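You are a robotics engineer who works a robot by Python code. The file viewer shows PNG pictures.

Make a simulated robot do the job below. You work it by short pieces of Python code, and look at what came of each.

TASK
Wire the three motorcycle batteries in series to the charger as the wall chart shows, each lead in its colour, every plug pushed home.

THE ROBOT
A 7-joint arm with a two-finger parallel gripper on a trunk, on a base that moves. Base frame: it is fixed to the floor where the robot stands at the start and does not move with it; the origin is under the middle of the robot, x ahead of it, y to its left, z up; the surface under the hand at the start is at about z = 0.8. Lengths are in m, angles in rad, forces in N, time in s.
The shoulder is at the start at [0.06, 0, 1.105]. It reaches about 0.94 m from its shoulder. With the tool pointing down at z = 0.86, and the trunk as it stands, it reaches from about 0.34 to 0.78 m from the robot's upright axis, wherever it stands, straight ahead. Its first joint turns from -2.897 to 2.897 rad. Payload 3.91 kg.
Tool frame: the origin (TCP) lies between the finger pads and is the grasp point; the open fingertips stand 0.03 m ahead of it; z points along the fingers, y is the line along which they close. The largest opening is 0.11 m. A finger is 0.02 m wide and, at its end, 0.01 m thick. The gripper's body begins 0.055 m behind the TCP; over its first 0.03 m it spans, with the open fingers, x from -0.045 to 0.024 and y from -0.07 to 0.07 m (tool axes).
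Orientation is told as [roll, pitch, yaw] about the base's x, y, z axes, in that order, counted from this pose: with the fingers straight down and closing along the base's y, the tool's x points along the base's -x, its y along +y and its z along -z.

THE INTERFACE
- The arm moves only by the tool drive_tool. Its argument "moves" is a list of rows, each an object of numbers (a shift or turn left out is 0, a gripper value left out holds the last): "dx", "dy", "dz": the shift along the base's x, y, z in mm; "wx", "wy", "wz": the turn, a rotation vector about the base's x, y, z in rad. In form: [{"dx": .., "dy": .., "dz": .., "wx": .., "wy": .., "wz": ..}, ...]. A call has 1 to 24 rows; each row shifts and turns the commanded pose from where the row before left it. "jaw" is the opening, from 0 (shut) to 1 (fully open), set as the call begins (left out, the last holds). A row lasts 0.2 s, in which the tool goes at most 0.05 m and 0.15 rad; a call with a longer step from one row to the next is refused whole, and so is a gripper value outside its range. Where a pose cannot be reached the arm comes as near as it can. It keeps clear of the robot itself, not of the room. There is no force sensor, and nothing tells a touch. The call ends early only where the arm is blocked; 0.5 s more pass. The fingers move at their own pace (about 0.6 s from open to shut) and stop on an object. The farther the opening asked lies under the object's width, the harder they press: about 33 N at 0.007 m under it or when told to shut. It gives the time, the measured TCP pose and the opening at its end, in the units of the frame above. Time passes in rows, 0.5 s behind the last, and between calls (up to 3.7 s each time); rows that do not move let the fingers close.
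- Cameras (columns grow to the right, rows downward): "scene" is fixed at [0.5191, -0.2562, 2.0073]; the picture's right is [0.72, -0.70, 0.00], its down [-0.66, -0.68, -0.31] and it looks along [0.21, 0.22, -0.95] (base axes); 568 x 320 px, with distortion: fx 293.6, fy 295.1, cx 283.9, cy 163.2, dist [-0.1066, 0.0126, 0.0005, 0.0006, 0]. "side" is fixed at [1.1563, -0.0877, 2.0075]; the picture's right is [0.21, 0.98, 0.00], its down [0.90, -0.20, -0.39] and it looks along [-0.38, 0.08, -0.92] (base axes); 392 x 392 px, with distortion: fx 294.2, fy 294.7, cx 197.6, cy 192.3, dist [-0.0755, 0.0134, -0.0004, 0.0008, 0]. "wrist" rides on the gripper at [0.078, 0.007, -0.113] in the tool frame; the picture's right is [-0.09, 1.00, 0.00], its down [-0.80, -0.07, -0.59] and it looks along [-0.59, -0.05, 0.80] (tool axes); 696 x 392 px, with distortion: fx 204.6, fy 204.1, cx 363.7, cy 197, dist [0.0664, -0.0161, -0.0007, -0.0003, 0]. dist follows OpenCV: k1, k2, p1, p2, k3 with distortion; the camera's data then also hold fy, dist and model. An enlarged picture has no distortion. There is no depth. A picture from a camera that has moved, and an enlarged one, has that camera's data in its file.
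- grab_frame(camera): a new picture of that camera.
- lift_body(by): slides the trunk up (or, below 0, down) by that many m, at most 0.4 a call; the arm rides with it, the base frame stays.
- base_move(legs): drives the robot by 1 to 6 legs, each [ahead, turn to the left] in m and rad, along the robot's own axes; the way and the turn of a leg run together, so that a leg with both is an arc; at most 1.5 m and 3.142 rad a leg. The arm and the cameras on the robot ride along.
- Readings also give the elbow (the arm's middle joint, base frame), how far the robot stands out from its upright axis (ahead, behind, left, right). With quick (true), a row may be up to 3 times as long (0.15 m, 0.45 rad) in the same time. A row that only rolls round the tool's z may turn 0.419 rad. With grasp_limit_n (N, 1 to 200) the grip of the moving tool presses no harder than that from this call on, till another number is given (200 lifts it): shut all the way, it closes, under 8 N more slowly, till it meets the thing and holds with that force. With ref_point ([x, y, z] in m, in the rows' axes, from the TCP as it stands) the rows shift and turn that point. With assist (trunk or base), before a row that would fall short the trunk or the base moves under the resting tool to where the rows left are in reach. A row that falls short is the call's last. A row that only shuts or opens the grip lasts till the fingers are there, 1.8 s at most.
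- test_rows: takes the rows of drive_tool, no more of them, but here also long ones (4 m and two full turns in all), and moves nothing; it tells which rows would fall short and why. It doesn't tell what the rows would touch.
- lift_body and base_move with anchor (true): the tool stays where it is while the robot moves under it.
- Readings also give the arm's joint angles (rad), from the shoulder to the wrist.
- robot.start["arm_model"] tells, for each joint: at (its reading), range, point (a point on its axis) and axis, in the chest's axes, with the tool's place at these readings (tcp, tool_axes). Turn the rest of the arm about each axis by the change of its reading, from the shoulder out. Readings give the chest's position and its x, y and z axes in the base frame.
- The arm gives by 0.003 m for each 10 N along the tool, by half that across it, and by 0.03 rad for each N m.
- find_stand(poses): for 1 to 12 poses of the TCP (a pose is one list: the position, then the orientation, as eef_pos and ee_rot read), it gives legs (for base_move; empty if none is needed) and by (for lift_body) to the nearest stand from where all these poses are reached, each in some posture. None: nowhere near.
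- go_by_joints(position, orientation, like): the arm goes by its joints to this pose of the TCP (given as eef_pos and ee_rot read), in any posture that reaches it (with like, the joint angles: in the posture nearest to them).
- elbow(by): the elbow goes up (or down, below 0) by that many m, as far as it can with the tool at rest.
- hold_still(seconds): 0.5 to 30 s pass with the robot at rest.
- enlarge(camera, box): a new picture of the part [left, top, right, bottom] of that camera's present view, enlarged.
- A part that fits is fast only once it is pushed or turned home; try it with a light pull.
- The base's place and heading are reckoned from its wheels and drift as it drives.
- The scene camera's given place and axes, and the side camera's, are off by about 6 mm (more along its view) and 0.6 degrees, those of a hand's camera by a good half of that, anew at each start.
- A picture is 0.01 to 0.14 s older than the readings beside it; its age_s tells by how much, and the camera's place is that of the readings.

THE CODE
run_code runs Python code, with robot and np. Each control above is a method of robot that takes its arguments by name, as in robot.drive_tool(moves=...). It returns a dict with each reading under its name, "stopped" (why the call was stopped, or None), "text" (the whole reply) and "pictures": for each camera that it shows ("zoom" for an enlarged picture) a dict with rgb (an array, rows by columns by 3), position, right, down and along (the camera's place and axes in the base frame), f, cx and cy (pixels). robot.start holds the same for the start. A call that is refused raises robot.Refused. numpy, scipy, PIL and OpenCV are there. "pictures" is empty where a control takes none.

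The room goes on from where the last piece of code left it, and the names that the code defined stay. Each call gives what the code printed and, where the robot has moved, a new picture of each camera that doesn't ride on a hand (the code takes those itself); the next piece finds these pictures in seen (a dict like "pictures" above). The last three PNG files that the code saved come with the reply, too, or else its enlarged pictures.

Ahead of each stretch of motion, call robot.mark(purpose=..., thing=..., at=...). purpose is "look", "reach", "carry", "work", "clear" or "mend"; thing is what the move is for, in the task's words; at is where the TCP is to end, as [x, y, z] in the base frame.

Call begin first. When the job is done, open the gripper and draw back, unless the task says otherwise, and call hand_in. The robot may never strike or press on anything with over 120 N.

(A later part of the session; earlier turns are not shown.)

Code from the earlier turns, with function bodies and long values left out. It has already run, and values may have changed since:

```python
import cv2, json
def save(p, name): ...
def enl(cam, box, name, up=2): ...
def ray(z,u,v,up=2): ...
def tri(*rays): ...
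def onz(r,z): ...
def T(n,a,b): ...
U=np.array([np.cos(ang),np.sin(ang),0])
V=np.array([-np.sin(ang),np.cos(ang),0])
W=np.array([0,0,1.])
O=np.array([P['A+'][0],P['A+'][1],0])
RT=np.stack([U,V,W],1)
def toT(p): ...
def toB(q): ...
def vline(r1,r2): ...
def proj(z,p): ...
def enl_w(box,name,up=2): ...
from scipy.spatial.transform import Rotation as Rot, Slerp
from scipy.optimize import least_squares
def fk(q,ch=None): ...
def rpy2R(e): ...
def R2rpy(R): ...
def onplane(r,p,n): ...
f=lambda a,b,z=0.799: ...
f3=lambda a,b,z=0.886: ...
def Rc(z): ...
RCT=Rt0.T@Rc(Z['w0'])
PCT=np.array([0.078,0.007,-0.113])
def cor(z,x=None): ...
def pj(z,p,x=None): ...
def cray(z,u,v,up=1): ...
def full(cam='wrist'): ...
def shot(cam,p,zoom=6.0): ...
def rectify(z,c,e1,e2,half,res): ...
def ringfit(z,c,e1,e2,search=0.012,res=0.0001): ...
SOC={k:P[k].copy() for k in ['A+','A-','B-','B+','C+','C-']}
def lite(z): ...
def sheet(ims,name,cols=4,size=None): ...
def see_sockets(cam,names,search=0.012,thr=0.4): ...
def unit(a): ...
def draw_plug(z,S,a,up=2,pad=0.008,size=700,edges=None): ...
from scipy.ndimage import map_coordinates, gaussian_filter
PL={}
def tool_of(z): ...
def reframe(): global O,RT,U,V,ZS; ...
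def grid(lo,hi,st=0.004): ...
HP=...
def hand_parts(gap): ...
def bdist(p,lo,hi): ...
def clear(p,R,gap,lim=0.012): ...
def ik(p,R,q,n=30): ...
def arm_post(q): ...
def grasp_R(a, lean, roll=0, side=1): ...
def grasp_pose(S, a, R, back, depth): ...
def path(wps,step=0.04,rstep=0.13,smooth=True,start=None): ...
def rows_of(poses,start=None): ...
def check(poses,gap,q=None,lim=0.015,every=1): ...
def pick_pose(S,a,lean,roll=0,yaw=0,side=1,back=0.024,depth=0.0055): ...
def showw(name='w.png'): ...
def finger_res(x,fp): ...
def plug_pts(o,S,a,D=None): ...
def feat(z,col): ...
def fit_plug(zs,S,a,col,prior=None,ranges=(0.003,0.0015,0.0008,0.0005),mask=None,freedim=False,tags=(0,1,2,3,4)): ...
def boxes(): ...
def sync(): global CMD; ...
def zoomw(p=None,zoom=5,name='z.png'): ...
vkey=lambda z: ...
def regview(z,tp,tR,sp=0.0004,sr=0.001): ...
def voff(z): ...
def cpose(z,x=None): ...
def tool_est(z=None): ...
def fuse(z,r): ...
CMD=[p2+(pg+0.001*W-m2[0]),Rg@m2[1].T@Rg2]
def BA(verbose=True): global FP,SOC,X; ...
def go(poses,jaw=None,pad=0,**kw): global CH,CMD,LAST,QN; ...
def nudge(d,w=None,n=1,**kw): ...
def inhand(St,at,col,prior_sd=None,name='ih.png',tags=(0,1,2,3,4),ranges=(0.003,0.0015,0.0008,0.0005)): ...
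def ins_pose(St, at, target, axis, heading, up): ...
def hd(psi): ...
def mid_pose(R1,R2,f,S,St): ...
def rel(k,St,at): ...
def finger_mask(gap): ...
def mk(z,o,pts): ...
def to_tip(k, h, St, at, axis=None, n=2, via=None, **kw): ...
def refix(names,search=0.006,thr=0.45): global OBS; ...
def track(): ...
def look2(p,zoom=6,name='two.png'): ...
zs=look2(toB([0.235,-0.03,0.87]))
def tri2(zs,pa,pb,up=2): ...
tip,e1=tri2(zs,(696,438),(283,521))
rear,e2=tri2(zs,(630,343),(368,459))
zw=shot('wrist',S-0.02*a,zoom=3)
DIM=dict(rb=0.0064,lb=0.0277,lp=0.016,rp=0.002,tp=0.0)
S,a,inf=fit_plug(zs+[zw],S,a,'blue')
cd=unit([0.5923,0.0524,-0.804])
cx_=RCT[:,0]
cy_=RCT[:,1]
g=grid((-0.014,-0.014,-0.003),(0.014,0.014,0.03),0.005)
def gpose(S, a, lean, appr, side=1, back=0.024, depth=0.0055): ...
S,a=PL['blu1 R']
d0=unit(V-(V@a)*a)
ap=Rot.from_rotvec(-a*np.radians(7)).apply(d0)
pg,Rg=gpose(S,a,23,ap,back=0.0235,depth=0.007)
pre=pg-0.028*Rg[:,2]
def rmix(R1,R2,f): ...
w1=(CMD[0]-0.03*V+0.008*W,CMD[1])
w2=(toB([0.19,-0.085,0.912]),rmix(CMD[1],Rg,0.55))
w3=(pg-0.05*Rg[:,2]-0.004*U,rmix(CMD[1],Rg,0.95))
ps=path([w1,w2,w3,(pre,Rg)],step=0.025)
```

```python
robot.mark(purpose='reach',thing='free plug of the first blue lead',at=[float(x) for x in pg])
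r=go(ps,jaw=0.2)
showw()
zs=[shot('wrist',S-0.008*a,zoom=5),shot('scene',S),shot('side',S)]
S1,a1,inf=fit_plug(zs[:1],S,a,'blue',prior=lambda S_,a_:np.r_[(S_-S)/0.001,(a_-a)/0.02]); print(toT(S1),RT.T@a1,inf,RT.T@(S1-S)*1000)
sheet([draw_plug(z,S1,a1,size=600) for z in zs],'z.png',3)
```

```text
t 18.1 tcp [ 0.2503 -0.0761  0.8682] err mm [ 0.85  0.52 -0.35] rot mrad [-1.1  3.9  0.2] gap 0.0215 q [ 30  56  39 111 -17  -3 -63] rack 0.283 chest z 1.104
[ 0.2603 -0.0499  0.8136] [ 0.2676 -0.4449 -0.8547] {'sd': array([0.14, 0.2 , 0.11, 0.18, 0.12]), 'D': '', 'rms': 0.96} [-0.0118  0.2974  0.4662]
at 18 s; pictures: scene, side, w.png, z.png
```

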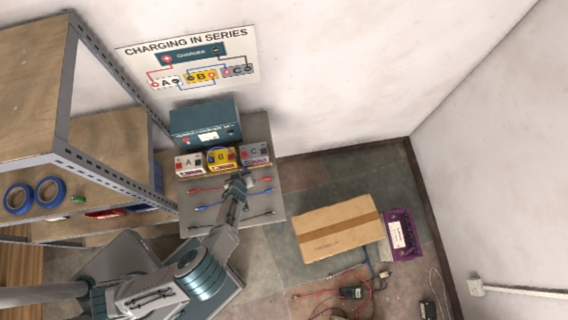

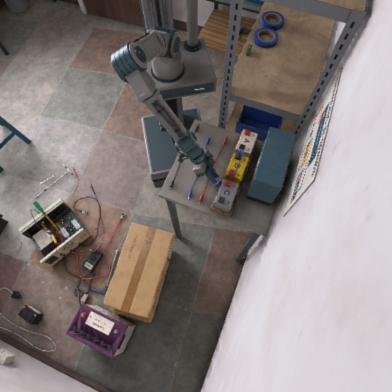

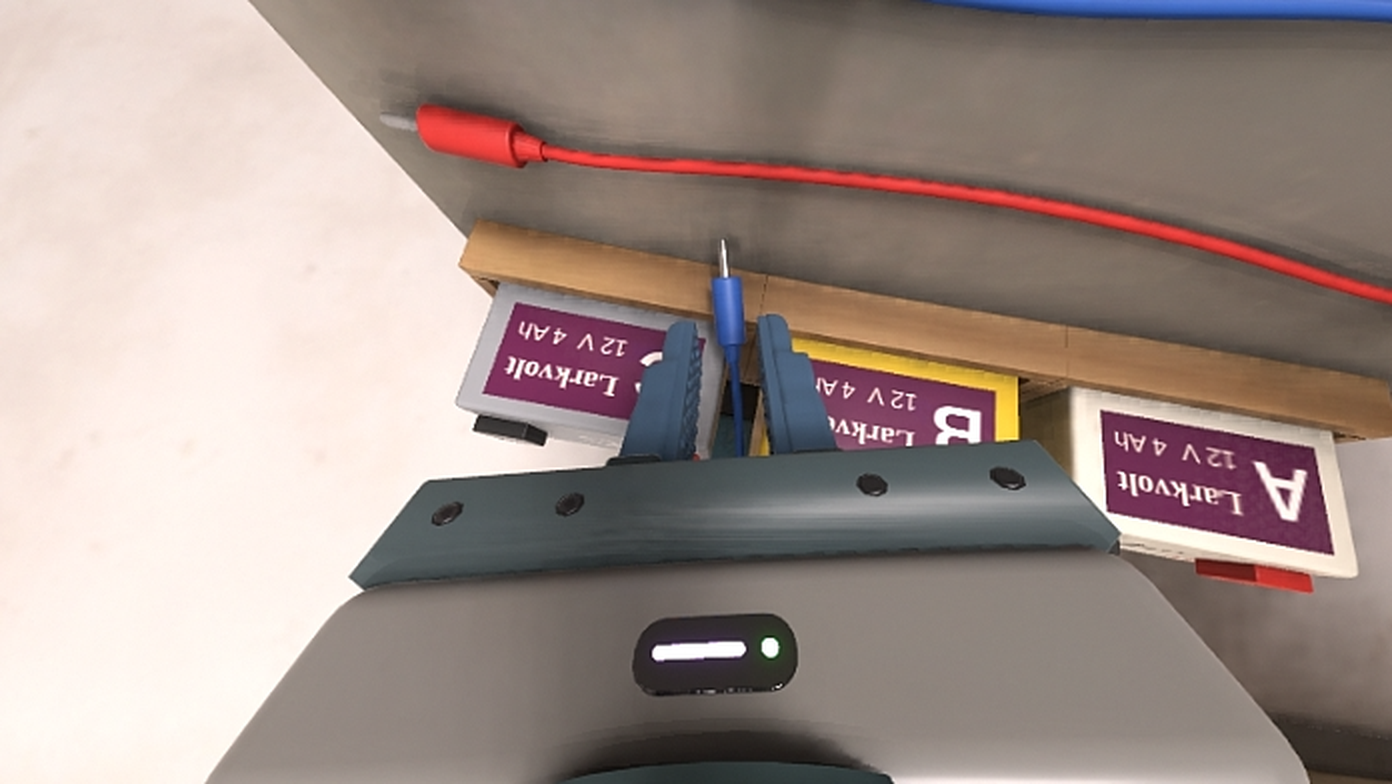

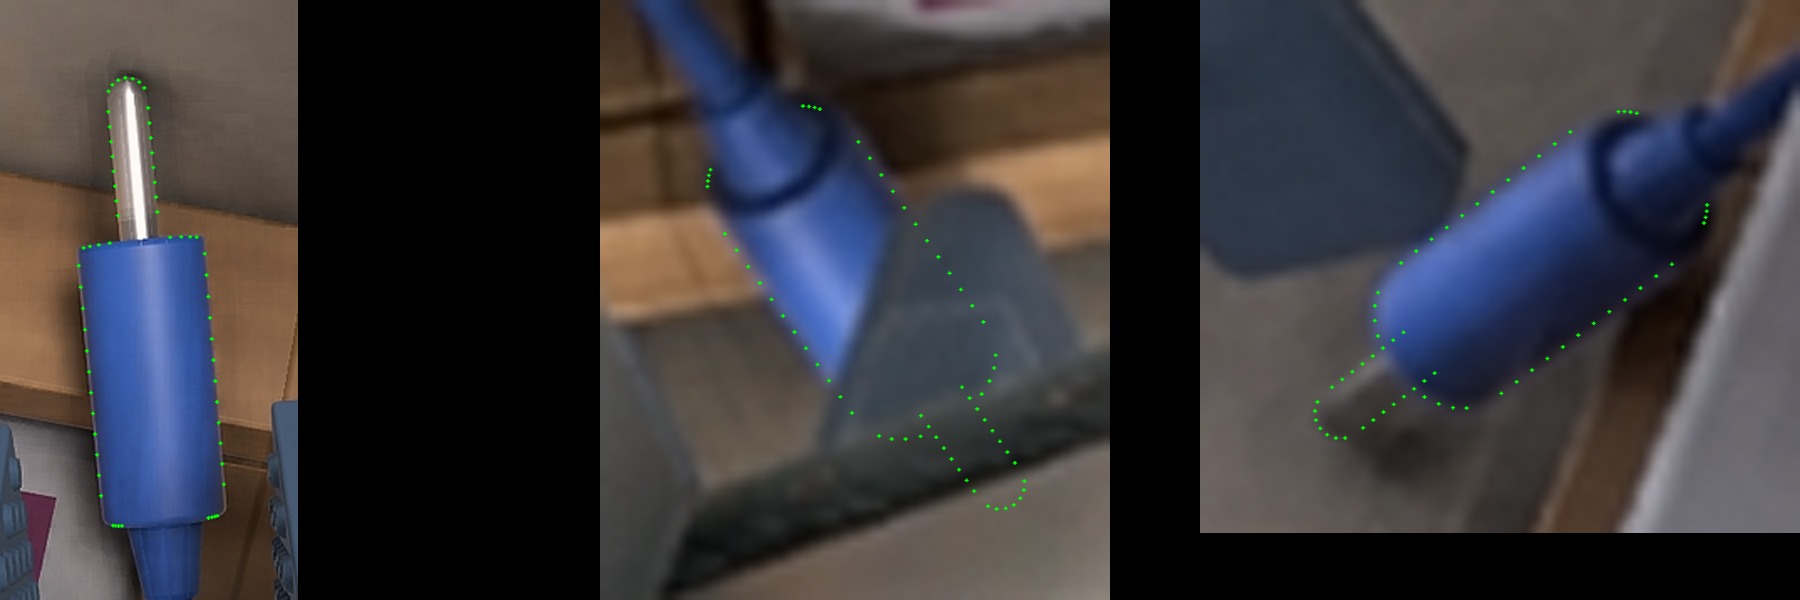

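```python
r=go(path([(pg,Rg)],step=0.012))
tp,tR=tool_est(); St0,at0=tR.T@(S-tp),tR.T@a; print(St0*1000,at0)
r=go([],jaw=0,pad=2)
tp,tR=tool_est(); St,at=tR.T@(S-tp),tR.T@a; print(St*1000,at); St[1]=0; at[1]=0; at=unit(at)
St,at=inhand(St,at,'blue',prior_sd=(0.0003,0.003))
z=zoomw()
```

```text
t 19.0 tcp [ 0.2527 -0.0605  0.8475] err mm [-0.23 -1.19  0.59] rot mrad [-1.1  2.4 -1.3] gap 0.0216 q [ 27  58  37 107 -17  -4 -62] rack 0.276 chest z 1.1049
[13.8058 -0.2877 33.9792] [ 0.9201 -0.0027  0.3917]
t 19.7 tcp [ 0.2523 -0.0606  0.8474] err mm [-0.63 -1.24  0.49] rot mrad [-1.4  2.  -2.3] gap 0.0113 q [ 27  58  37 107 -17  -3 -62] rack 0.276 chest z 1.1048
[13.7708 -0.6817 33.9889] [ 0.9198 -0.0028  0.3923]
in hand [13.6475  0.02   33.454 ] [0.9199 0.     0.3922] lean 23.1 {'sd': array([0.1 , 0.13, 0.07, 0.06, 0.07]), 'D': '', 'rms': 0.53}
at 20 s; pictures: scene, side, ih.png, z.png
```

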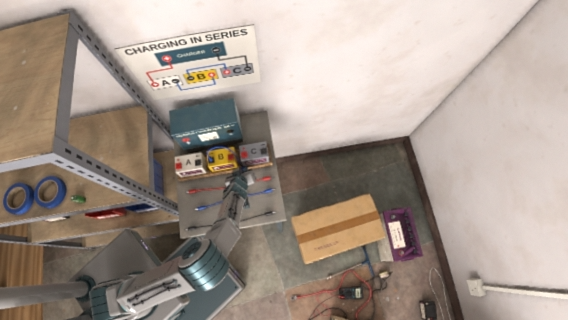

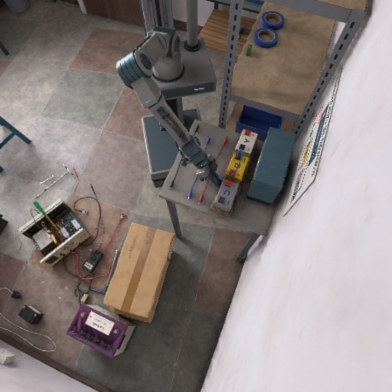

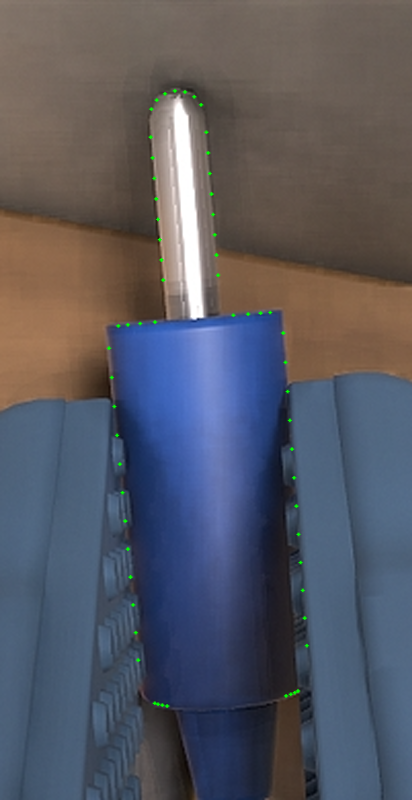

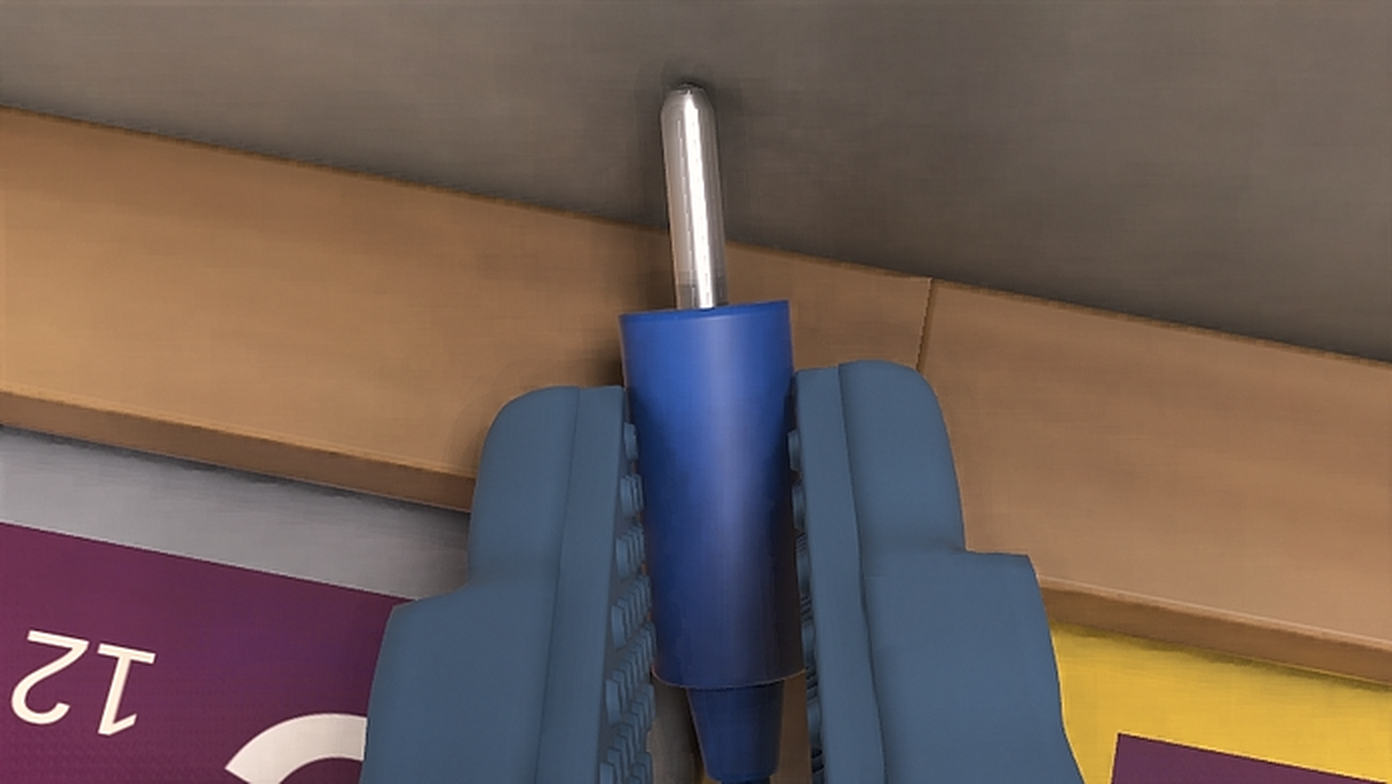

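```python
pi_,Ri=ins_pose(St,at,SOC['C+'],-W,hd(0),0.016+0.006)
S0=CMD[0]+CMD[1]@St
w1=mid_pose(CMD[1],Ri,0.1,S0+0.025*W-0.008*V,St)
w2=mid_pose(CMD[1],Ri,0.6,toB([0.266,-0.052,0.895]),St)
w3=mid_pose(CMD[1],Ri,0.92,toB([0.269,-0.028,0.922]),St)
ps=path([w1,w2,w3,(pi_,Ri)],step=0.02,rstep=0.12); check(ps,0.012,lim=0.015)
def plugclear(ps,St,at):
    out=[]
    for p,R in ps:
        w=(np.array([p+R@(St+s*at) for s in(0.016,0.008,0,-0.014,-0.028)])-O)@RT
        out.append(round(1000*min((bdist(w,lo,hi)-np.array([0,0.002,0.0065,0.0065,0.0065])).min() for lo,hi in boxes().values()),1))
    print('plug clearance',[float(x) for x in out])
plugclear(ps,St,at)
t=robot.test_rows(moves=rows_of(ps))['text']; print(t)
if 'every row' in t:
    robot.mark(purpose='carry',thing='blue lead plug to battery C plus',at=[float(x) for x in pi_-0.022*W])
    r=go(ps); showw()
    refix(list(SOC),thr=0.5)
    rel('C+',St,at)
```

```text
0 [ 0.253 -0.064  0.856] [ 29  59  39 108 -18  -3 -63] rack 0.282 {'fingers/tray': np.float64(14.8), 'fingers/B': np.float64(14.2), 'fingers/C': np.float64(9.5)}
1 [ 0.254 -0.069  0.873] [ 34  59  43 109 -18  -2 -63] rack 0.291 {'fingers/C': np.float64(14.4)}
2 [ 0.256 -0.071  0.89 ] [ 40  62  50 109 -20   0 -64] rack 0.3 {'fingers/C': np.float64(15.0)}
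3 [ 0.26  -0.071  0.908] [ 45  65  56 109 -20   2 -64] rack 0.302 {}
4 [ 0.264 -0.072  0.926] [ 50  69  62 109 -21   4 -65] rack 0.302 {}
5 [ 0.266 -0.064  0.941] [ 52  74  66 108 -21   5 -66] rack 0.302 {}
6 [ 0.269 -0.05   0.949] [ 52  79  69 106 -21   6 -67] rack 0.302 {}
7 [ 0.27  -0.032  0.945] [ 50  81  70 104 -21   5 -67] rack 0.302 {}
8 [ 0.271 -0.025  0.94 ] [ 50  82  70 103 -21   5 -67] rack 0.302 {}
plug clearance [7.8, 12.7, 13.5, 18.7, 22.1, 22.3, 19.1, 9.9, 6.0]
every row is in reach
t 22.0 tcp [ 0.2698 -0.0254  0.9403] err mm [-0.73  0.04 -0.15] rot mrad [ 2.3 -2.3 -0.1] gap 0.0119 q [ 50  82  70 103 -22   5 -67] rack 0.301 chest z 1.1048
wrist [-0.59 -1.05  2.83  3.67  1.41  3.83] sd [0.17 0.26 0.25 0.99 0.92 0.49]
rms mm 0.034 max 0.137 A- view offs [0.53 0.83 0.57 1.36 0.83 0.85] finger [ 0.0571 -0.2798 -0.2094]
used ['A-', 'B+', 'C-', 'ch+']
tip - socket (u,v,z mm) [-0.22  0.86  5.05] shoulder [-0.24  0.82 21.05] axis [ 0.0017  0.0024 -1.    ]
at 22 s; pictures: scene, side, w.png, rings.png
```

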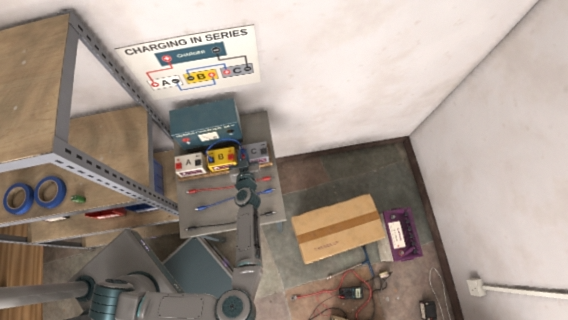

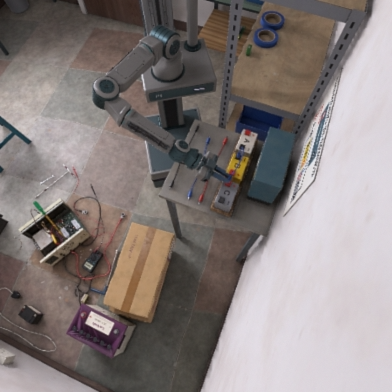

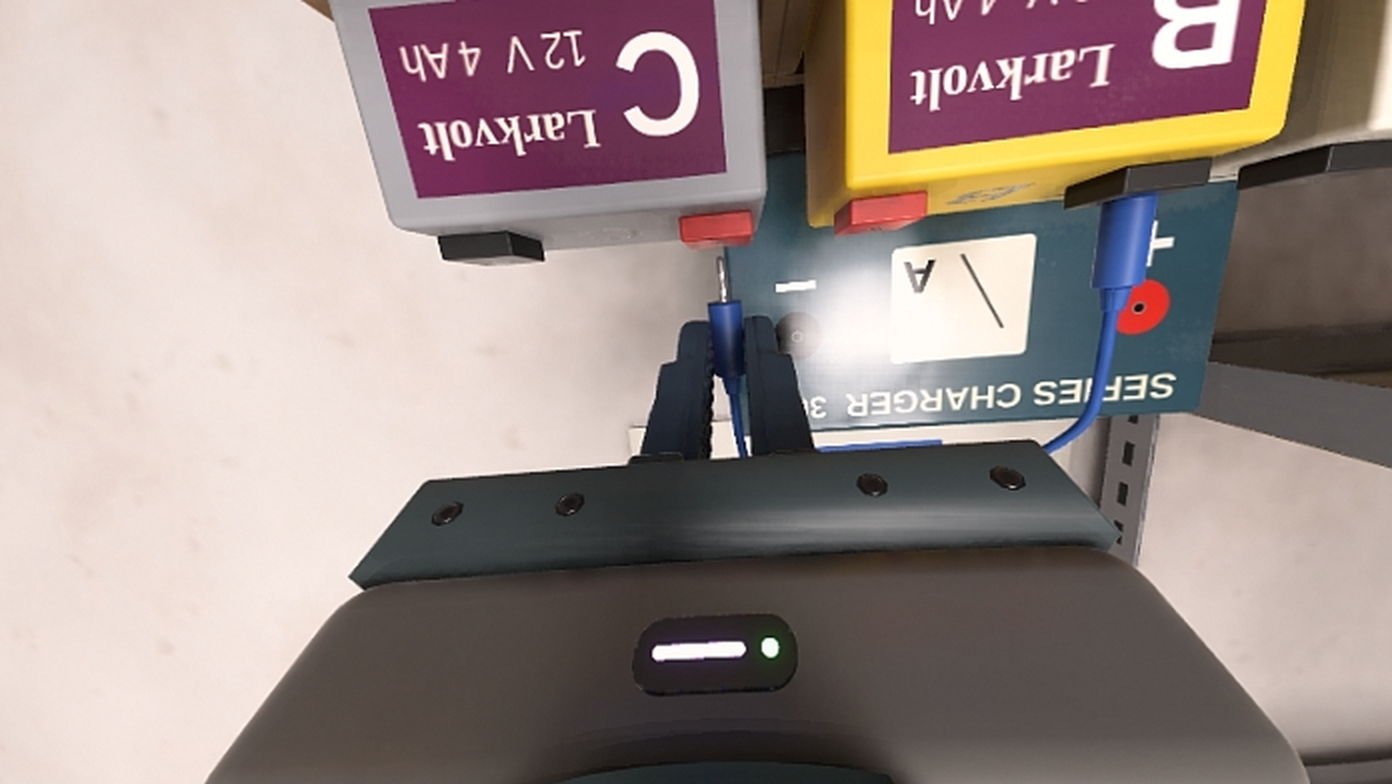

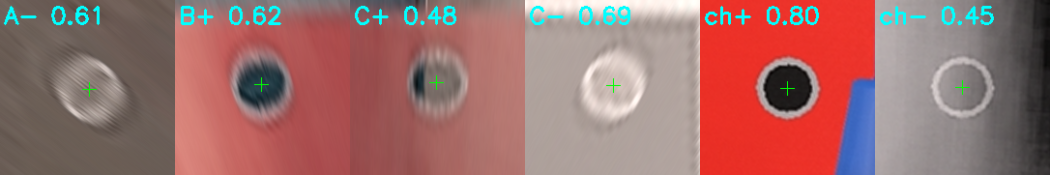

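```python
def fit3(St,at,col,k,cams=('scene','side'),tags=(0,1,2,3,4),sd=0.0006,show=True):
    tp,tR=tool_est(); S=tp+tR@St; a=tR@at
    zs=[shot('wrist',S-0.006*a,zoom=5)]+[shot(c,S) for c in cams]
    v=unit(PCT-St); vb=unit(v-(v@at)*at)
    pr=lambda S_,a_:[(tR.T@a_-at)@vb/0.004,(tR.T@(S_-tp)-St)@v/sd]
    S3,a3,inf=fit_plug(zs,S,a,col,mask=finger_mask(LAST['finger_gap']),prior=pr,ranges=(0.0015,0.001,0.0006,0.0005),tags=tags)
    St3,at3=tR.T@(S3-tp),tR.T@a3; print('in hand',St3*1000,at3,inf); rel(k,St3,at3)
    if show: sheet([draw_plug(z,S3,a3,pad=0.008,size=600) for z in zs],'z.png',3)
    return St3,at3
St3,at3=fit3(St,at,'blue','C+'); track()
```

```text
in hand [13.5253 -0.2203 35.473 ] [ 0.9191 -0.0153  0.3938] {'sd': array([0.07, 0.08, 0.03, 0.06, 0.07]), 'D': '', 'rms': 0.58}
tip - socket (u,v,z mm) [0.27 2.8  4.37] shoulder [-0.    2.73 20.37] axis [ 0.017   0.0042 -0.9998]
15.2 est-cmd [ 0.03  0.27 -1.05] [ 4.6 -1.7  3.3]  cam/eef/fk - est [array([ 0.6, -0.3, -1.6]), array([-0.4,  0.5, -0.4]), array([-0.5,  0.4,  0.4])]
15.9 est-cmd [-1.05 -0.6  -1.1 ] [ 3.7 -1.6  2.6]  cam/eef/fk - est [array([ 0.7,  0.2, -1.1]), array([ 0.8,  0. , -0. ]), array([0.5, 0.1, 0.7])]
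18.1 est-cmd [ 0.85  0.52 -0.35] [-1.1  3.8  0.2]  cam/eef/fk - est [array([ 0.4, -0.7, -0.5]), array([ 0.1,  0. , -0.2]), array([-0.4,  0.5,  0.5])]
19.0 est-cmd [-0.23 -1.19  0.59] [-1.1  2.4 -1.3]  cam/eef/fk - est [array([ 1. , -0.4, -1.3]), array([ 0.2,  1.2, -0.2]), array([-0.9, -0.5,  1.1])]
19.7 est-cmd [-0.63 -1.24  0.49] [-1.4  2.  -2.3]  cam/eef/fk - est [array([ 1.1, -0.3, -1.1]), array([ 0.5,  1.2, -0.1]), array([-1.2, -0.7,  0.9])]
22.0 est-cmd [-0.46  0.55 -0.9 ] [ 2.4 -1.7  0.2]  cam/eef/fk - est [array([-0.1, -0.1,  0.4]), array([ 0.1,  0.2, -0.2]), array([-0.7, -1.3,  1.7])]
at 22 s; pictures: z.png
```

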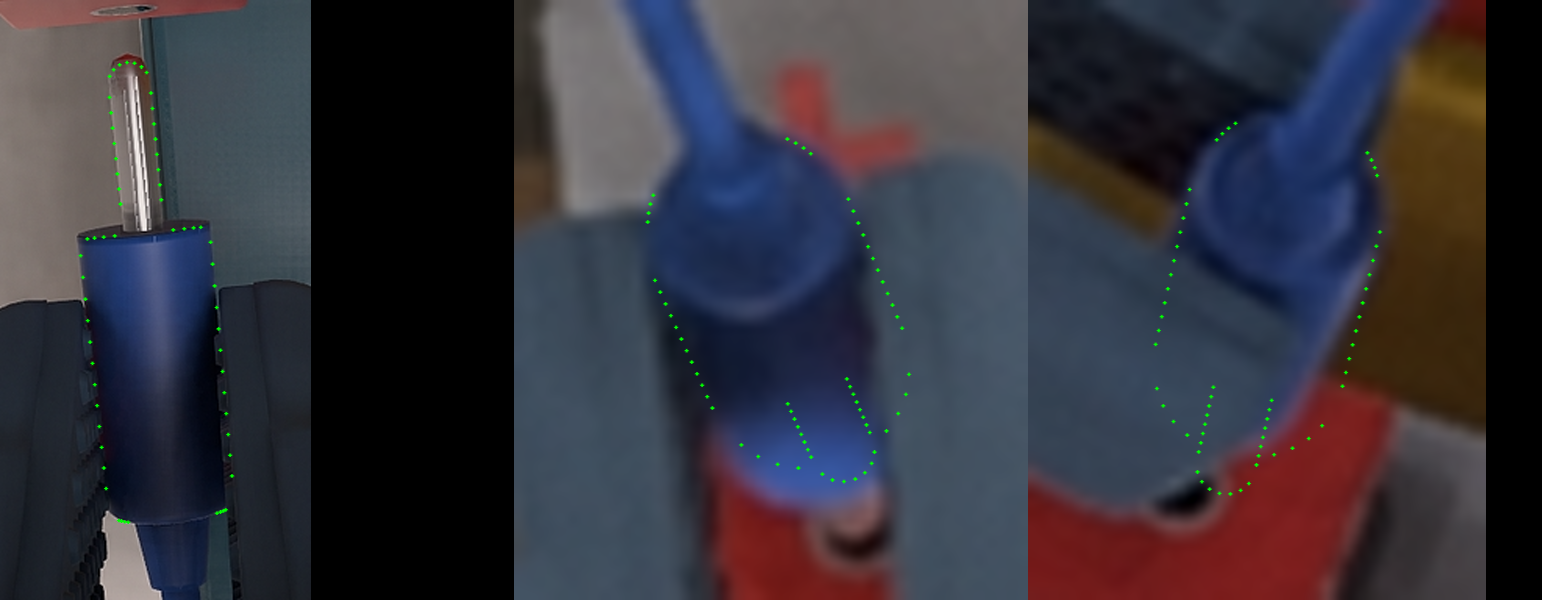

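```python
tp,tR=tool_est()
zs=[shot('wrist',tp+tR@(St-0.006*at),zoom=5),shot('scene',tp+tR@St),shot('side',tp+tR@St)]
best=[]
for tilt in(-5,-9,-13):
    c=tp+tR@(St-0.024*at)+0.0015*V; a0=Rot.from_rotvec(U*np.radians(tilt)).apply(tR@at); S0=c+0.024*a0
    S3,a3,inf=fit_plug(zs,S0,a0,'blue',mask=finger_mask(0.0116),ranges=(0.002,0.0012,0.001,0.0006,0.0005))
    print(tilt,inf); rel('C+',tR.T@(S3-tp),tR.T@a3); best.append((inf['rms'],S3,a3))
_,S3,a3=min(best,key=lambda x:x[0]); St3,at3=tR.T@(S3-tp),tR.T@a3; print(St3*1000,at3,np.degrees(np.arcsin(at3[2])))
sheet([draw_plug(z,S3,a3,pad=0.008,size=600) for z in zs],'z.png',3)
z=zoomw(zoom=6,name='zz.png')
_=look2(toB([0.21,0,0.95]),zoom=5)
```

```text
-5 {'sd': array([0.07, 0.1 , 0.04, 0.06, 0.12]), 'D': '', 'rms': 0.73}
tip - socket (u,v,z mm) [0.14 0.01 4.67] shoulder [-0.07  1.03 20.63] axis [ 0.013  -0.0638 -0.9979]
-9 {'sd': array([0.07, 0.1 , 0.04, 0.06, 0.12]), 'D': '', 'rms': 0.66}
tip - socket (u,v,z mm) [0.12 0.03 4.61] shoulder [-0.07  1.04 20.58] axis [ 0.0116 -0.0631 -0.9979]
-13 {'sd': array([0.07, 0.1 , 0.04, 0.06, 0.12]), 'D': '', 'rms': 0.69}
tip - socket (u,v,z mm) [0.13 0.02 4.7 ] shoulder [-0.06  1.02 20.67] axis [ 0.0119 -0.0626 -0.998 ]
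[13.9911 -0.1545 33.8415] [ 0.9436 -0.0098  0.331 ] 19.32959600877274
at 22 s; pictures: zz.png, a.png, b.png
```

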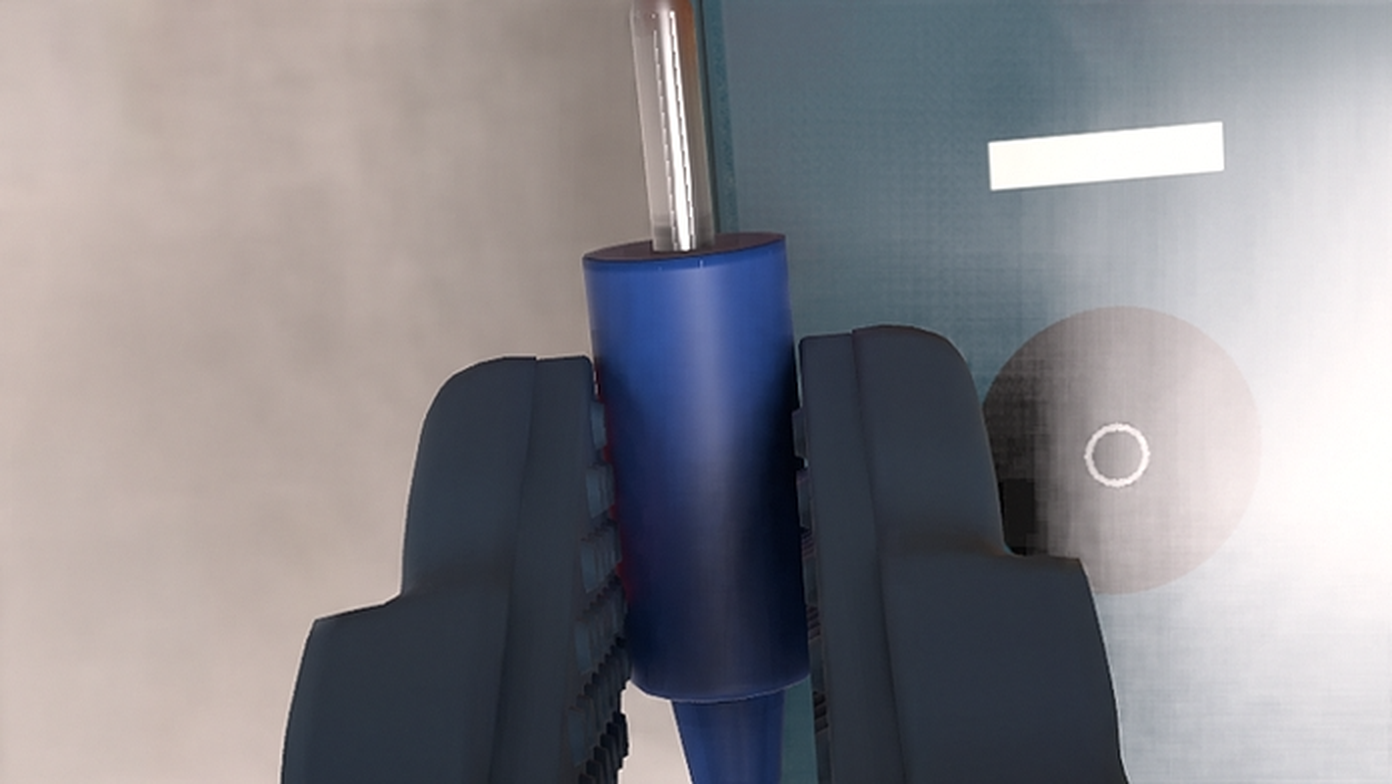

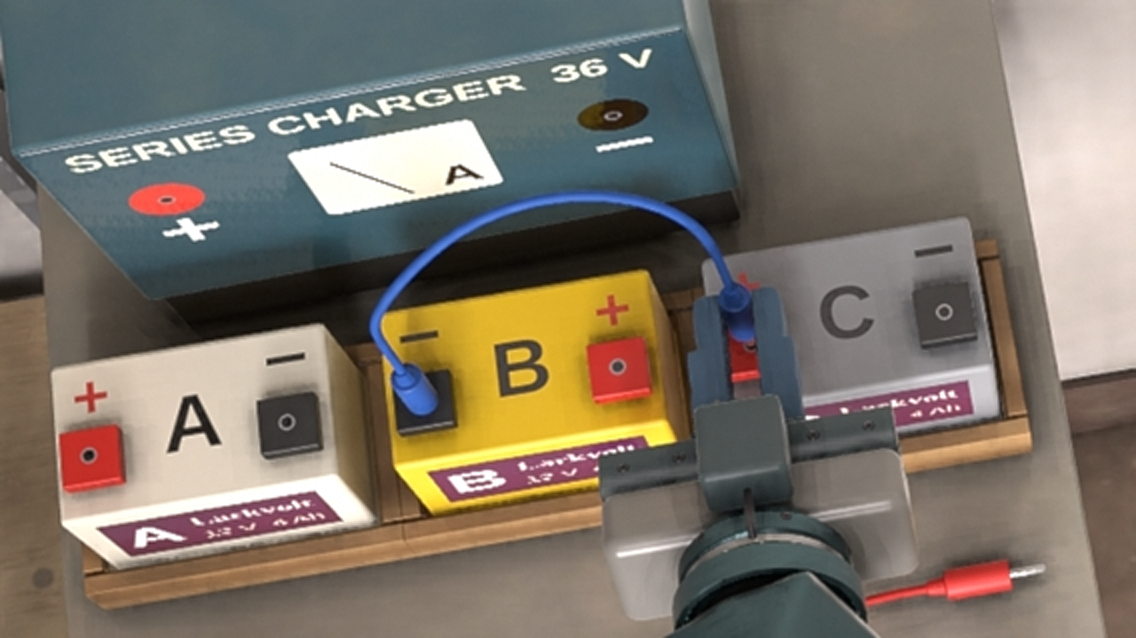

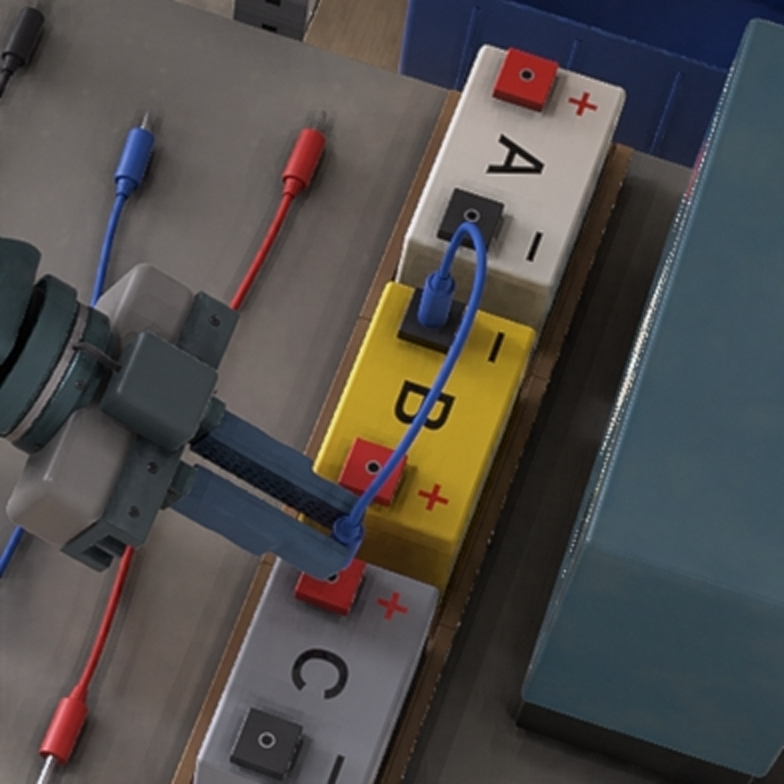

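View /workdir/runs/start0/z.png

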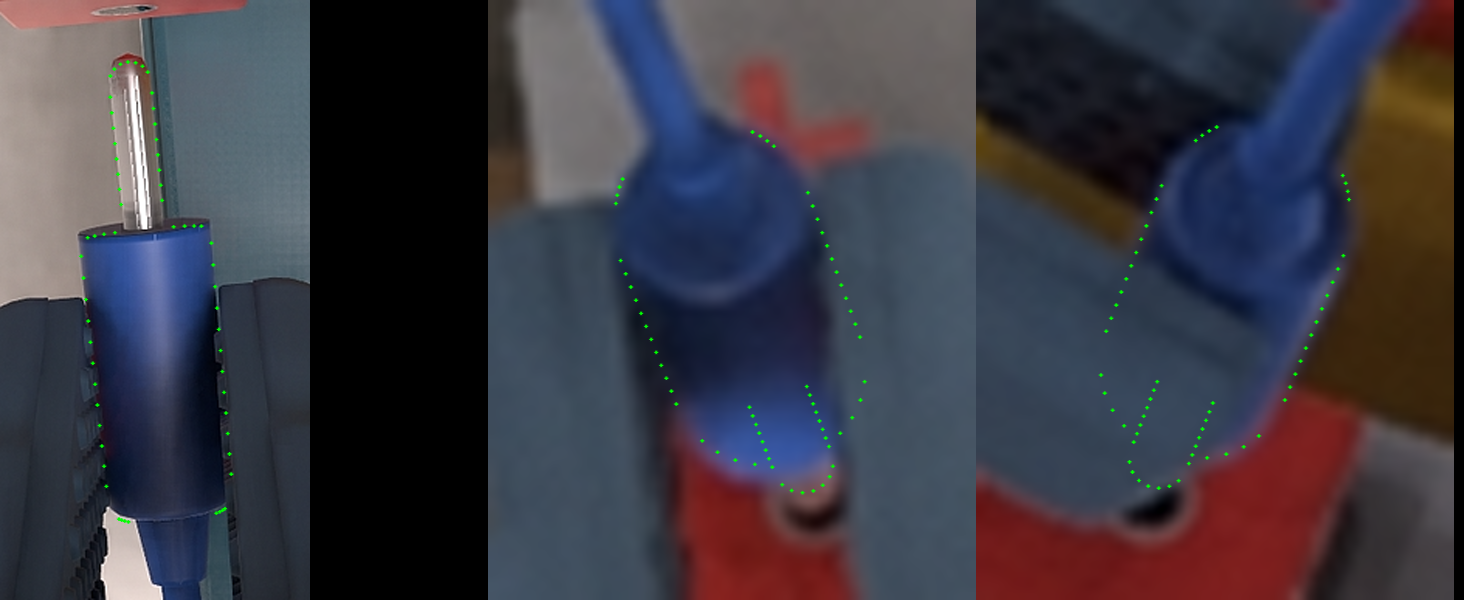

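```python
def plug_pts(o,S,a,D=None,fc=None):
    D=D or DIM
    w=o-S; al=w@a; e1=w-al*a; d=np.linalg.norm(e1); e1/=d; e2=np.cross(a,e1)
    pts=[];out=[];tag=[]
    for r0,s0,s1,n,tg in [(D['rb'],-D['lb']+0.003,-0.0015,12,0),(D['rp'],0.003,D['lp']-0.003,8,1)]:
        for sg in(1,-1):
            for s in np.linspace(s0,s1,n):
                r=r0+(D['tp']*s/D['lb'] if tg==0 else 0); c=r/d; nn=c*e1+sg*np.sqrt(1-c*c)*e2
                pts.append(S+s*a+r*nn); out.append(nn); tag.append(tg)
    for s,sgn,tg in [(0,1,2),(-D['lb'],-1,3),(0,1,5)]:
        facing=((o-S-s*a)@a)*sgn>0
        phs=np.linspace(-1.0,1.0,8) if tg==5 else np.r_[np.linspace(-1.15,-0.5 if tg==2 else -0.85,4),np.linspace(0.5 if tg==2 else 0.85,1.15,4)]
        for ph in phs:
            nn=(-1 if facing and tg!=5 else 1)*np.cos(ph)*e1+np.sin(ph)*e2
            p=S+s*a+(D['rb']-(0.0002 if tg!=3 else D['tp']+0.0005))*nn; t=np.cross(a,nn); m=unit(np.cross(p-o,t)); m*=np.sign(m@(sgn*a))
            pts.append(p); out.append(m); tag.append(tg if tg!=5 or facing else 9)
    c=S+(D['lp']-D['rp'])*a; v=unit(c-o); b1=unit(a-(a@v)*v); b2=np.cross(v,b1)
    for ph in np.linspace(-1.1,1.1,7):
        nn=np.cos(ph)*b1+np.sin(ph)*b2; pts.append(c+D['rp']*nn); out.append(nn); tag.append(4)
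    return np.array(pts),np.array(out),np.array(tag)
def fit_plug(zs,S,a,col,prior=None,ranges=(0.003,0.0015,0.0008,0.0005),mask=None,freedim=False,tags=(0,1,2,3,4,5)):
    F=[feat(z,col) for z in zs]; S=np.array(S,float); a=unit(a); D=dict(DIM)
    for rg in ranges:
        M=[]
        for z,(f,L) in zip(zs,F):
            o,_=cpose(z); pts,out,tag=plug_pts(o,S,a,D); px=pj(z,pts); n=pj(z,pts+1e-4*out)-px; sc=np.linalg.norm(n,axis=1)/1e-4; n/=np.linalg.norm(n,axis=1)[:,None]
            face=(tag==5).any() and z['cam']=='wrist'
            t=np.linspace(-1,1,61)[None]*np.minimum(rg,np.where((tag==1),0.0006,1))[:,None]*sc[:,None]; xy=px[:,None]+t[...,None]*n[:,None]
            g=-np.gradient(map_coordinates(f,[xy[...,1],xy[...,0]],order=1,mode='nearest'),axis=1)
            gs=np.gradient(map_coordinates(L,[xy[...,1],xy[...,0]],order=1,mode='nearest'),axis=1); gl=np.abs(gs)
            pin=(tag==1)|(tag==4); g[pin]=gl[pin]
            if face: g[tag==2]=gs[tag==2]
            g=gaussian_filter(g,(0,1.5)); i=g.argmax(1); e=xy[np.arange(len(i)),i]
            ok=(i>0)&(i<60)&(px>2).all(1)&(px<np.array(z['rgb'].shape[1::-1])-3).all(1)&np.isin(tag,tags)
            if not face or col=='black': ok&=tag!=5
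            if rg>0.001: ok&=~pin
            if mask is not None: ok&=mask(z,o,pts)
            wgt=np.where(pin,0.3,1.0)*ok/np.maximum(0.4,0.00007*sc)
            M.append((z,o,e,n,wgt))
        b1=unit(np.cross(a,[0.3,0.5,0.81])); b2=np.cross(a,b1)
        def unpack(x):
            DD=dict(D)
            if freedim: DD['rb']+=x[5]; DD['lb']+=x[6]; DD['lp']+=x[7]; DD['tp']+=x[8]
            return S+x[:3],unit(a+x[3]*b1*50+x[4]*b2*50),DD
        def res(x):
            S_,a_,DD=unpack(x); r=[]
            for z,o,e,n,wgt in M: r.append(((pj(z,plug_pts(o,S_,a_,DD)[0])-e)*n).sum(1)*wgt)
            r.append(x/0.01)
            if prior: r.append(np.ravel(prior(S_,a_)))
            return np.concatenate(r)
        nd=sum(len(m[4]) for m in M)
        def res2(x):
            r=res(x); r[:nd]=np.sign(r[:nd])*np.sqrt(4*np.log1p(r[:nd]**2/4)); return r
        s=least_squares(res2,np.zeros(9 if freedim else 5),x_scale=0.0005)
        S,a,D=unpack(s.x)
    sd=np.sqrt(np.diag(np.linalg.inv(s.jac.T@s.jac)))
    return S,a,dict(sd=np.round(sd*1000,2),D={k:round(float(v)*1000,2) for k,v in D.items()} if freedim else '',rms=round(float(np.sqrt((s.fun[:nd]**2).mean())),2))
S3,a3,inf=fit_plug(zs,S3+0.0004*a3,a3,'blue',mask=finger_mask(0.0116),ranges=(0.0015,0.001,0.0006,0.0005))
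St3,at3=tR.T@(S3-tp),tR.T@a3; print(inf,St3*1000,at3,np.degrees(np.arcsin(at3[2]))); rel('C+',St3,at3)
sheet([draw_plug(z,S3,a3,pad=0.008,size=700) for z in zs],'z.png',3)
```

```text
{'sd': array([0.05, 0.07, 0.02, 0.05, 0.07]), 'D': '', 'rms': 0.42} [14.8259 -0.152  33.4946] [ 0.9531 -0.0043  0.3026] 17.61369029439107
tip - socket (u,v,z mm) [ 0.03 -1.09  4.01] shoulder [-0.07  0.4  19.95] axis [ 0.0061 -0.093  -0.9956]
at 22 s; pictures: z.png
```

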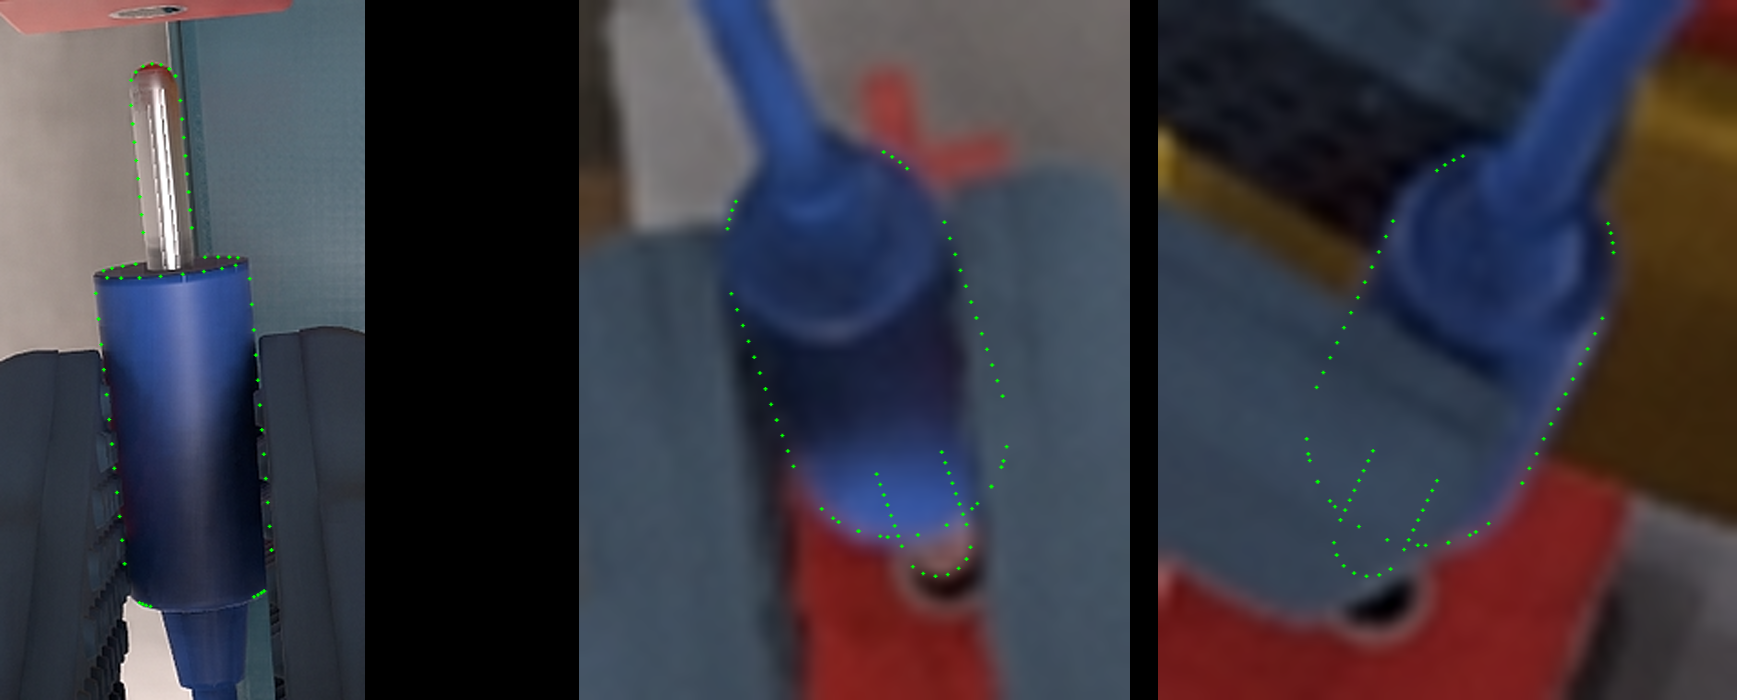

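```python
St,at=St3,at3
robot.mark(purpose='work',thing='blue lead plug into battery C plus',at=[float(x) for x in CMD[0]-0.021*W])
def to_tip(k,h,St,at,axis=None,n=2,frac=1.0,**kw):
    axis=-W if axis is None else axis
    tp,tR=tool_est(); a=tR@at; dR=Rot.from_rotvec(np.cross(a,axis)).as_matrix(); tipt=St+DIM['lp']*at
    tip=tp+tR@tipt; d=SOC[k]-h*axis-tip; tc=CMD[0]+CMD[1]@tipt; R2=dR@CMD[1]
    ps=[]
    for i in range(1,n+1):
        R=rmix(CMD[1],R2,i/n); ps.append((tc+d*i/n-R@tipt,R))
    return go(ps,**kw)
r=to_tip('C+',0.002,St,at,n=3)
refix(['B+','C-','ch+','ch-','A-'],thr=0.5)
def fit3(St,at,col,k,cams=('scene','side'),tags=(0,1,2,3,4,5),sd=0.001,sda=0.03,show=True):
    tp,tR=tool_est(); S=tp+tR@St; a=tR@at
    zs=[shot('wrist',S-0.006*a,zoom=5)]+[shot(c,S) for c in cams]
    v=unit(PCT-St); vb=unit(v-(v@at)*at)
    pr=lambda S_,a_:[(tR.T@a_-at)@vb/sda,(tR.T@(S_-tp)-St)@v/sd]
    S3,a3,inf=fit_plug(zs,S,a,col,mask=finger_mask(LAST['finger_gap']),prior=pr,ranges=(0.0015,0.001,0.001,0.0006,0.0005),tags=tags)
    St3,at3=tR.T@(S3-tp),tR.T@a3; print('in hand',St3*1000,at3,'lean',round(np.degrees(np.arcsin(at3[2])),1),inf); rel(k,St3,at3)
    if show: sheet([draw_plug(z,S3,a3,pad=0.008,size=600) for z in zs],'z.png',3)
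    return St3,at3
St3,at3=fit3(St,at,'blue','C+'); track()
```

```text
t 23.1 tcp [ 0.2708 -0.0278  0.9361] err mm [ 0.    0.2  -0.01] rot mrad [-2.9  0.3  2.3] gap 0.0119 q [ 52  89  74 103 -24   6 -70] rack 0.301 chest z 1.1048
wrist [-0.55 -1.06  2.89  3.74  1.22  3.73] sd [0.17 0.26 0.25 0.99 0.89 0.48]
rms mm 0.033 max 0.138 A- view offs [0.58 0.8  0.62 1.37 0.9  0.86] finger [ 0.0457 -0.2827 -0.1885]
used ['ch+', 'ch-']
in hand [14.9129 -0.099  33.2166] [ 0.9529 -0.0056  0.3033] lean 17.7 {'sd': array([0.05, 0.06, 0.02, 0.05, 0.07]), 'D': '', 'rms': 0.5}
tip - socket (u,v,z mm) [ 0.93 -0.5   2.73] shoulder [ 0.94 -0.43 18.73] axis [-0.0005 -0.0047 -1.    ]
15.9 est-cmd [-1.11 -0.64 -1.08] [ 3.7 -1.6  2.7]  cam/eef/fk - est [array([ 0.7,  0.3, -1.1]), array([ 0.9,  0.1, -0. ]), array([0.6, 0.1, 0.7])]
18.1 est-cmd [ 0.85  0.52 -0.35] [-1.1  3.8  0.2]  cam/eef/fk - est [array([ 0.4, -0.7, -0.5]), array([ 0.1,  0. , -0.2]), array([-0.4,  0.5,  0.5])]
19.0 est-cmd [-0.23 -1.19  0.59] [-1.1  2.4 -1.3]  cam/eef/fk - est [array([ 1. , -0.4, -1.3]), array([ 0.2,  1.2, -0.2]), array([-0.9, -0.5,  1.1])]
19.7 est-cmd [-0.63 -1.24  0.49] [-1.4  2.  -2.3]  cam/eef/fk - est [array([ 1.1, -0.3, -1.1]), array([ 0.5,  1.2, -0.1]), array([-1.2, -0.7,  0.9])]
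22.0 est-cmd [-0.55  0.48 -0.89] [ 2.4 -1.7  0.4]  cam/eef/fk - est [array([ 0. , -0.1,  0.3]), array([ 0.2,  0.2, -0.2]), array([-0.6, -1.2,  1.7])]
23.1 est-cmd [ 0.51  0.49 -0.02] [-2.9  0.1  1.3]  cam/eef/fk - est [array([ 0.5,  0.7, -0.9]), array([ 0.4, -0.5, -0.3]), array([-2. , -0.9,  0.9])]
at 23 s; pictures: scene, side, rings.png, z.png
```

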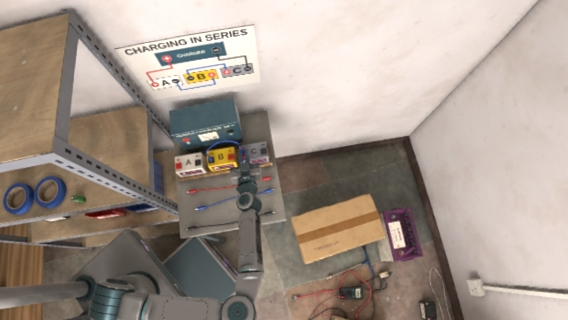

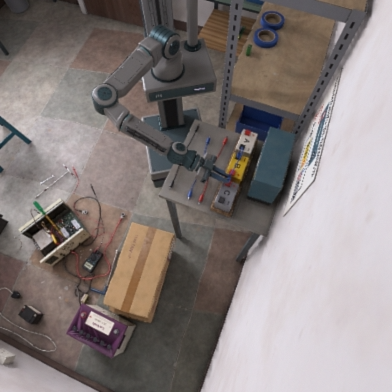

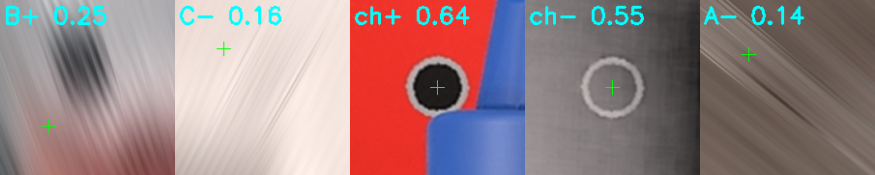

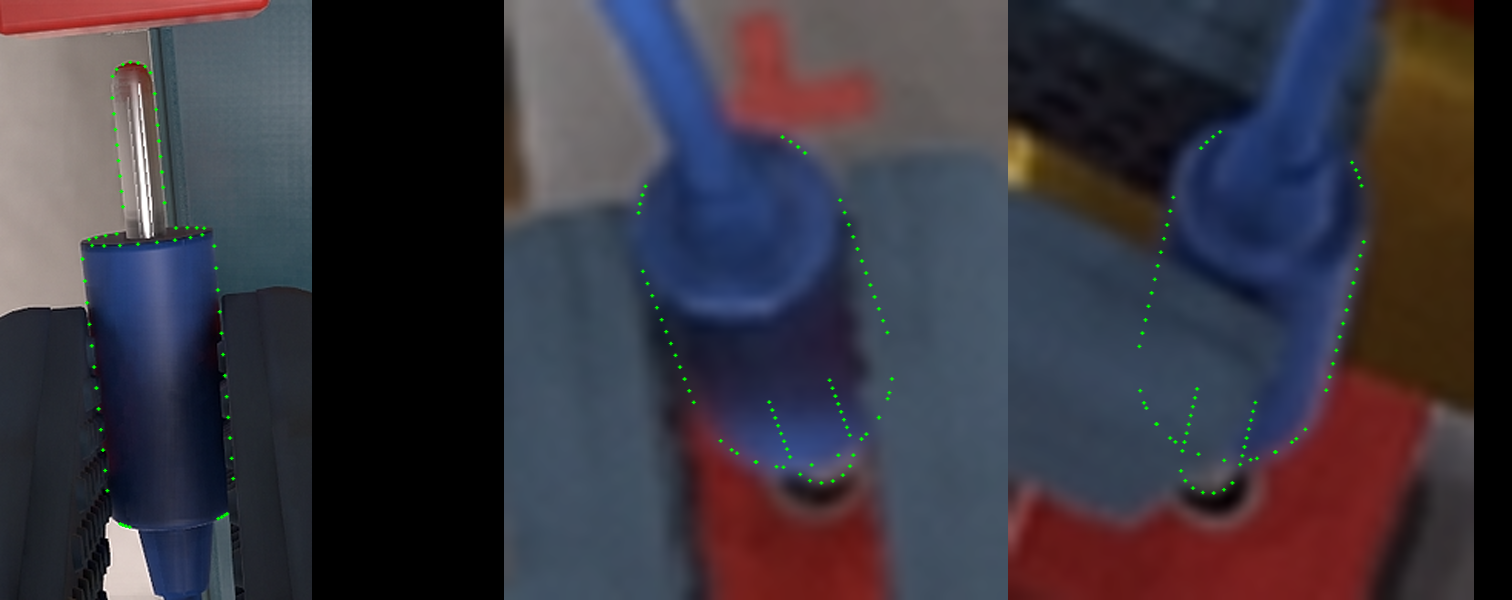

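```python
def front_view(k,name='fv.png'):
    z=shot('wrist',SOC[k]+0.004*W,zoom=6); ims=[]
    for dv in(-0.012,0):
        im=rectify(z,SOC[k]+dv*V+0.004*W,U,W,(0.016,0.014),0.00005).copy(); h,w=im.shape[:2]
        for x in(-0.012,0,0.012) if dv else (-0.002,0,0.002): cv2.line(im,(int(w//2+round(x/0.00005)),0),(int(w//2+round(x/0.00005)),h),(0,255,0),1)
        cv2.line(im,(0,h//2+80),(w,h//2+80),(0,255,0),1); ims.append(im)
    sheet(ims,name,2)
front_view('C+')
```

```text
at 23 s; pictures: fv.png
```

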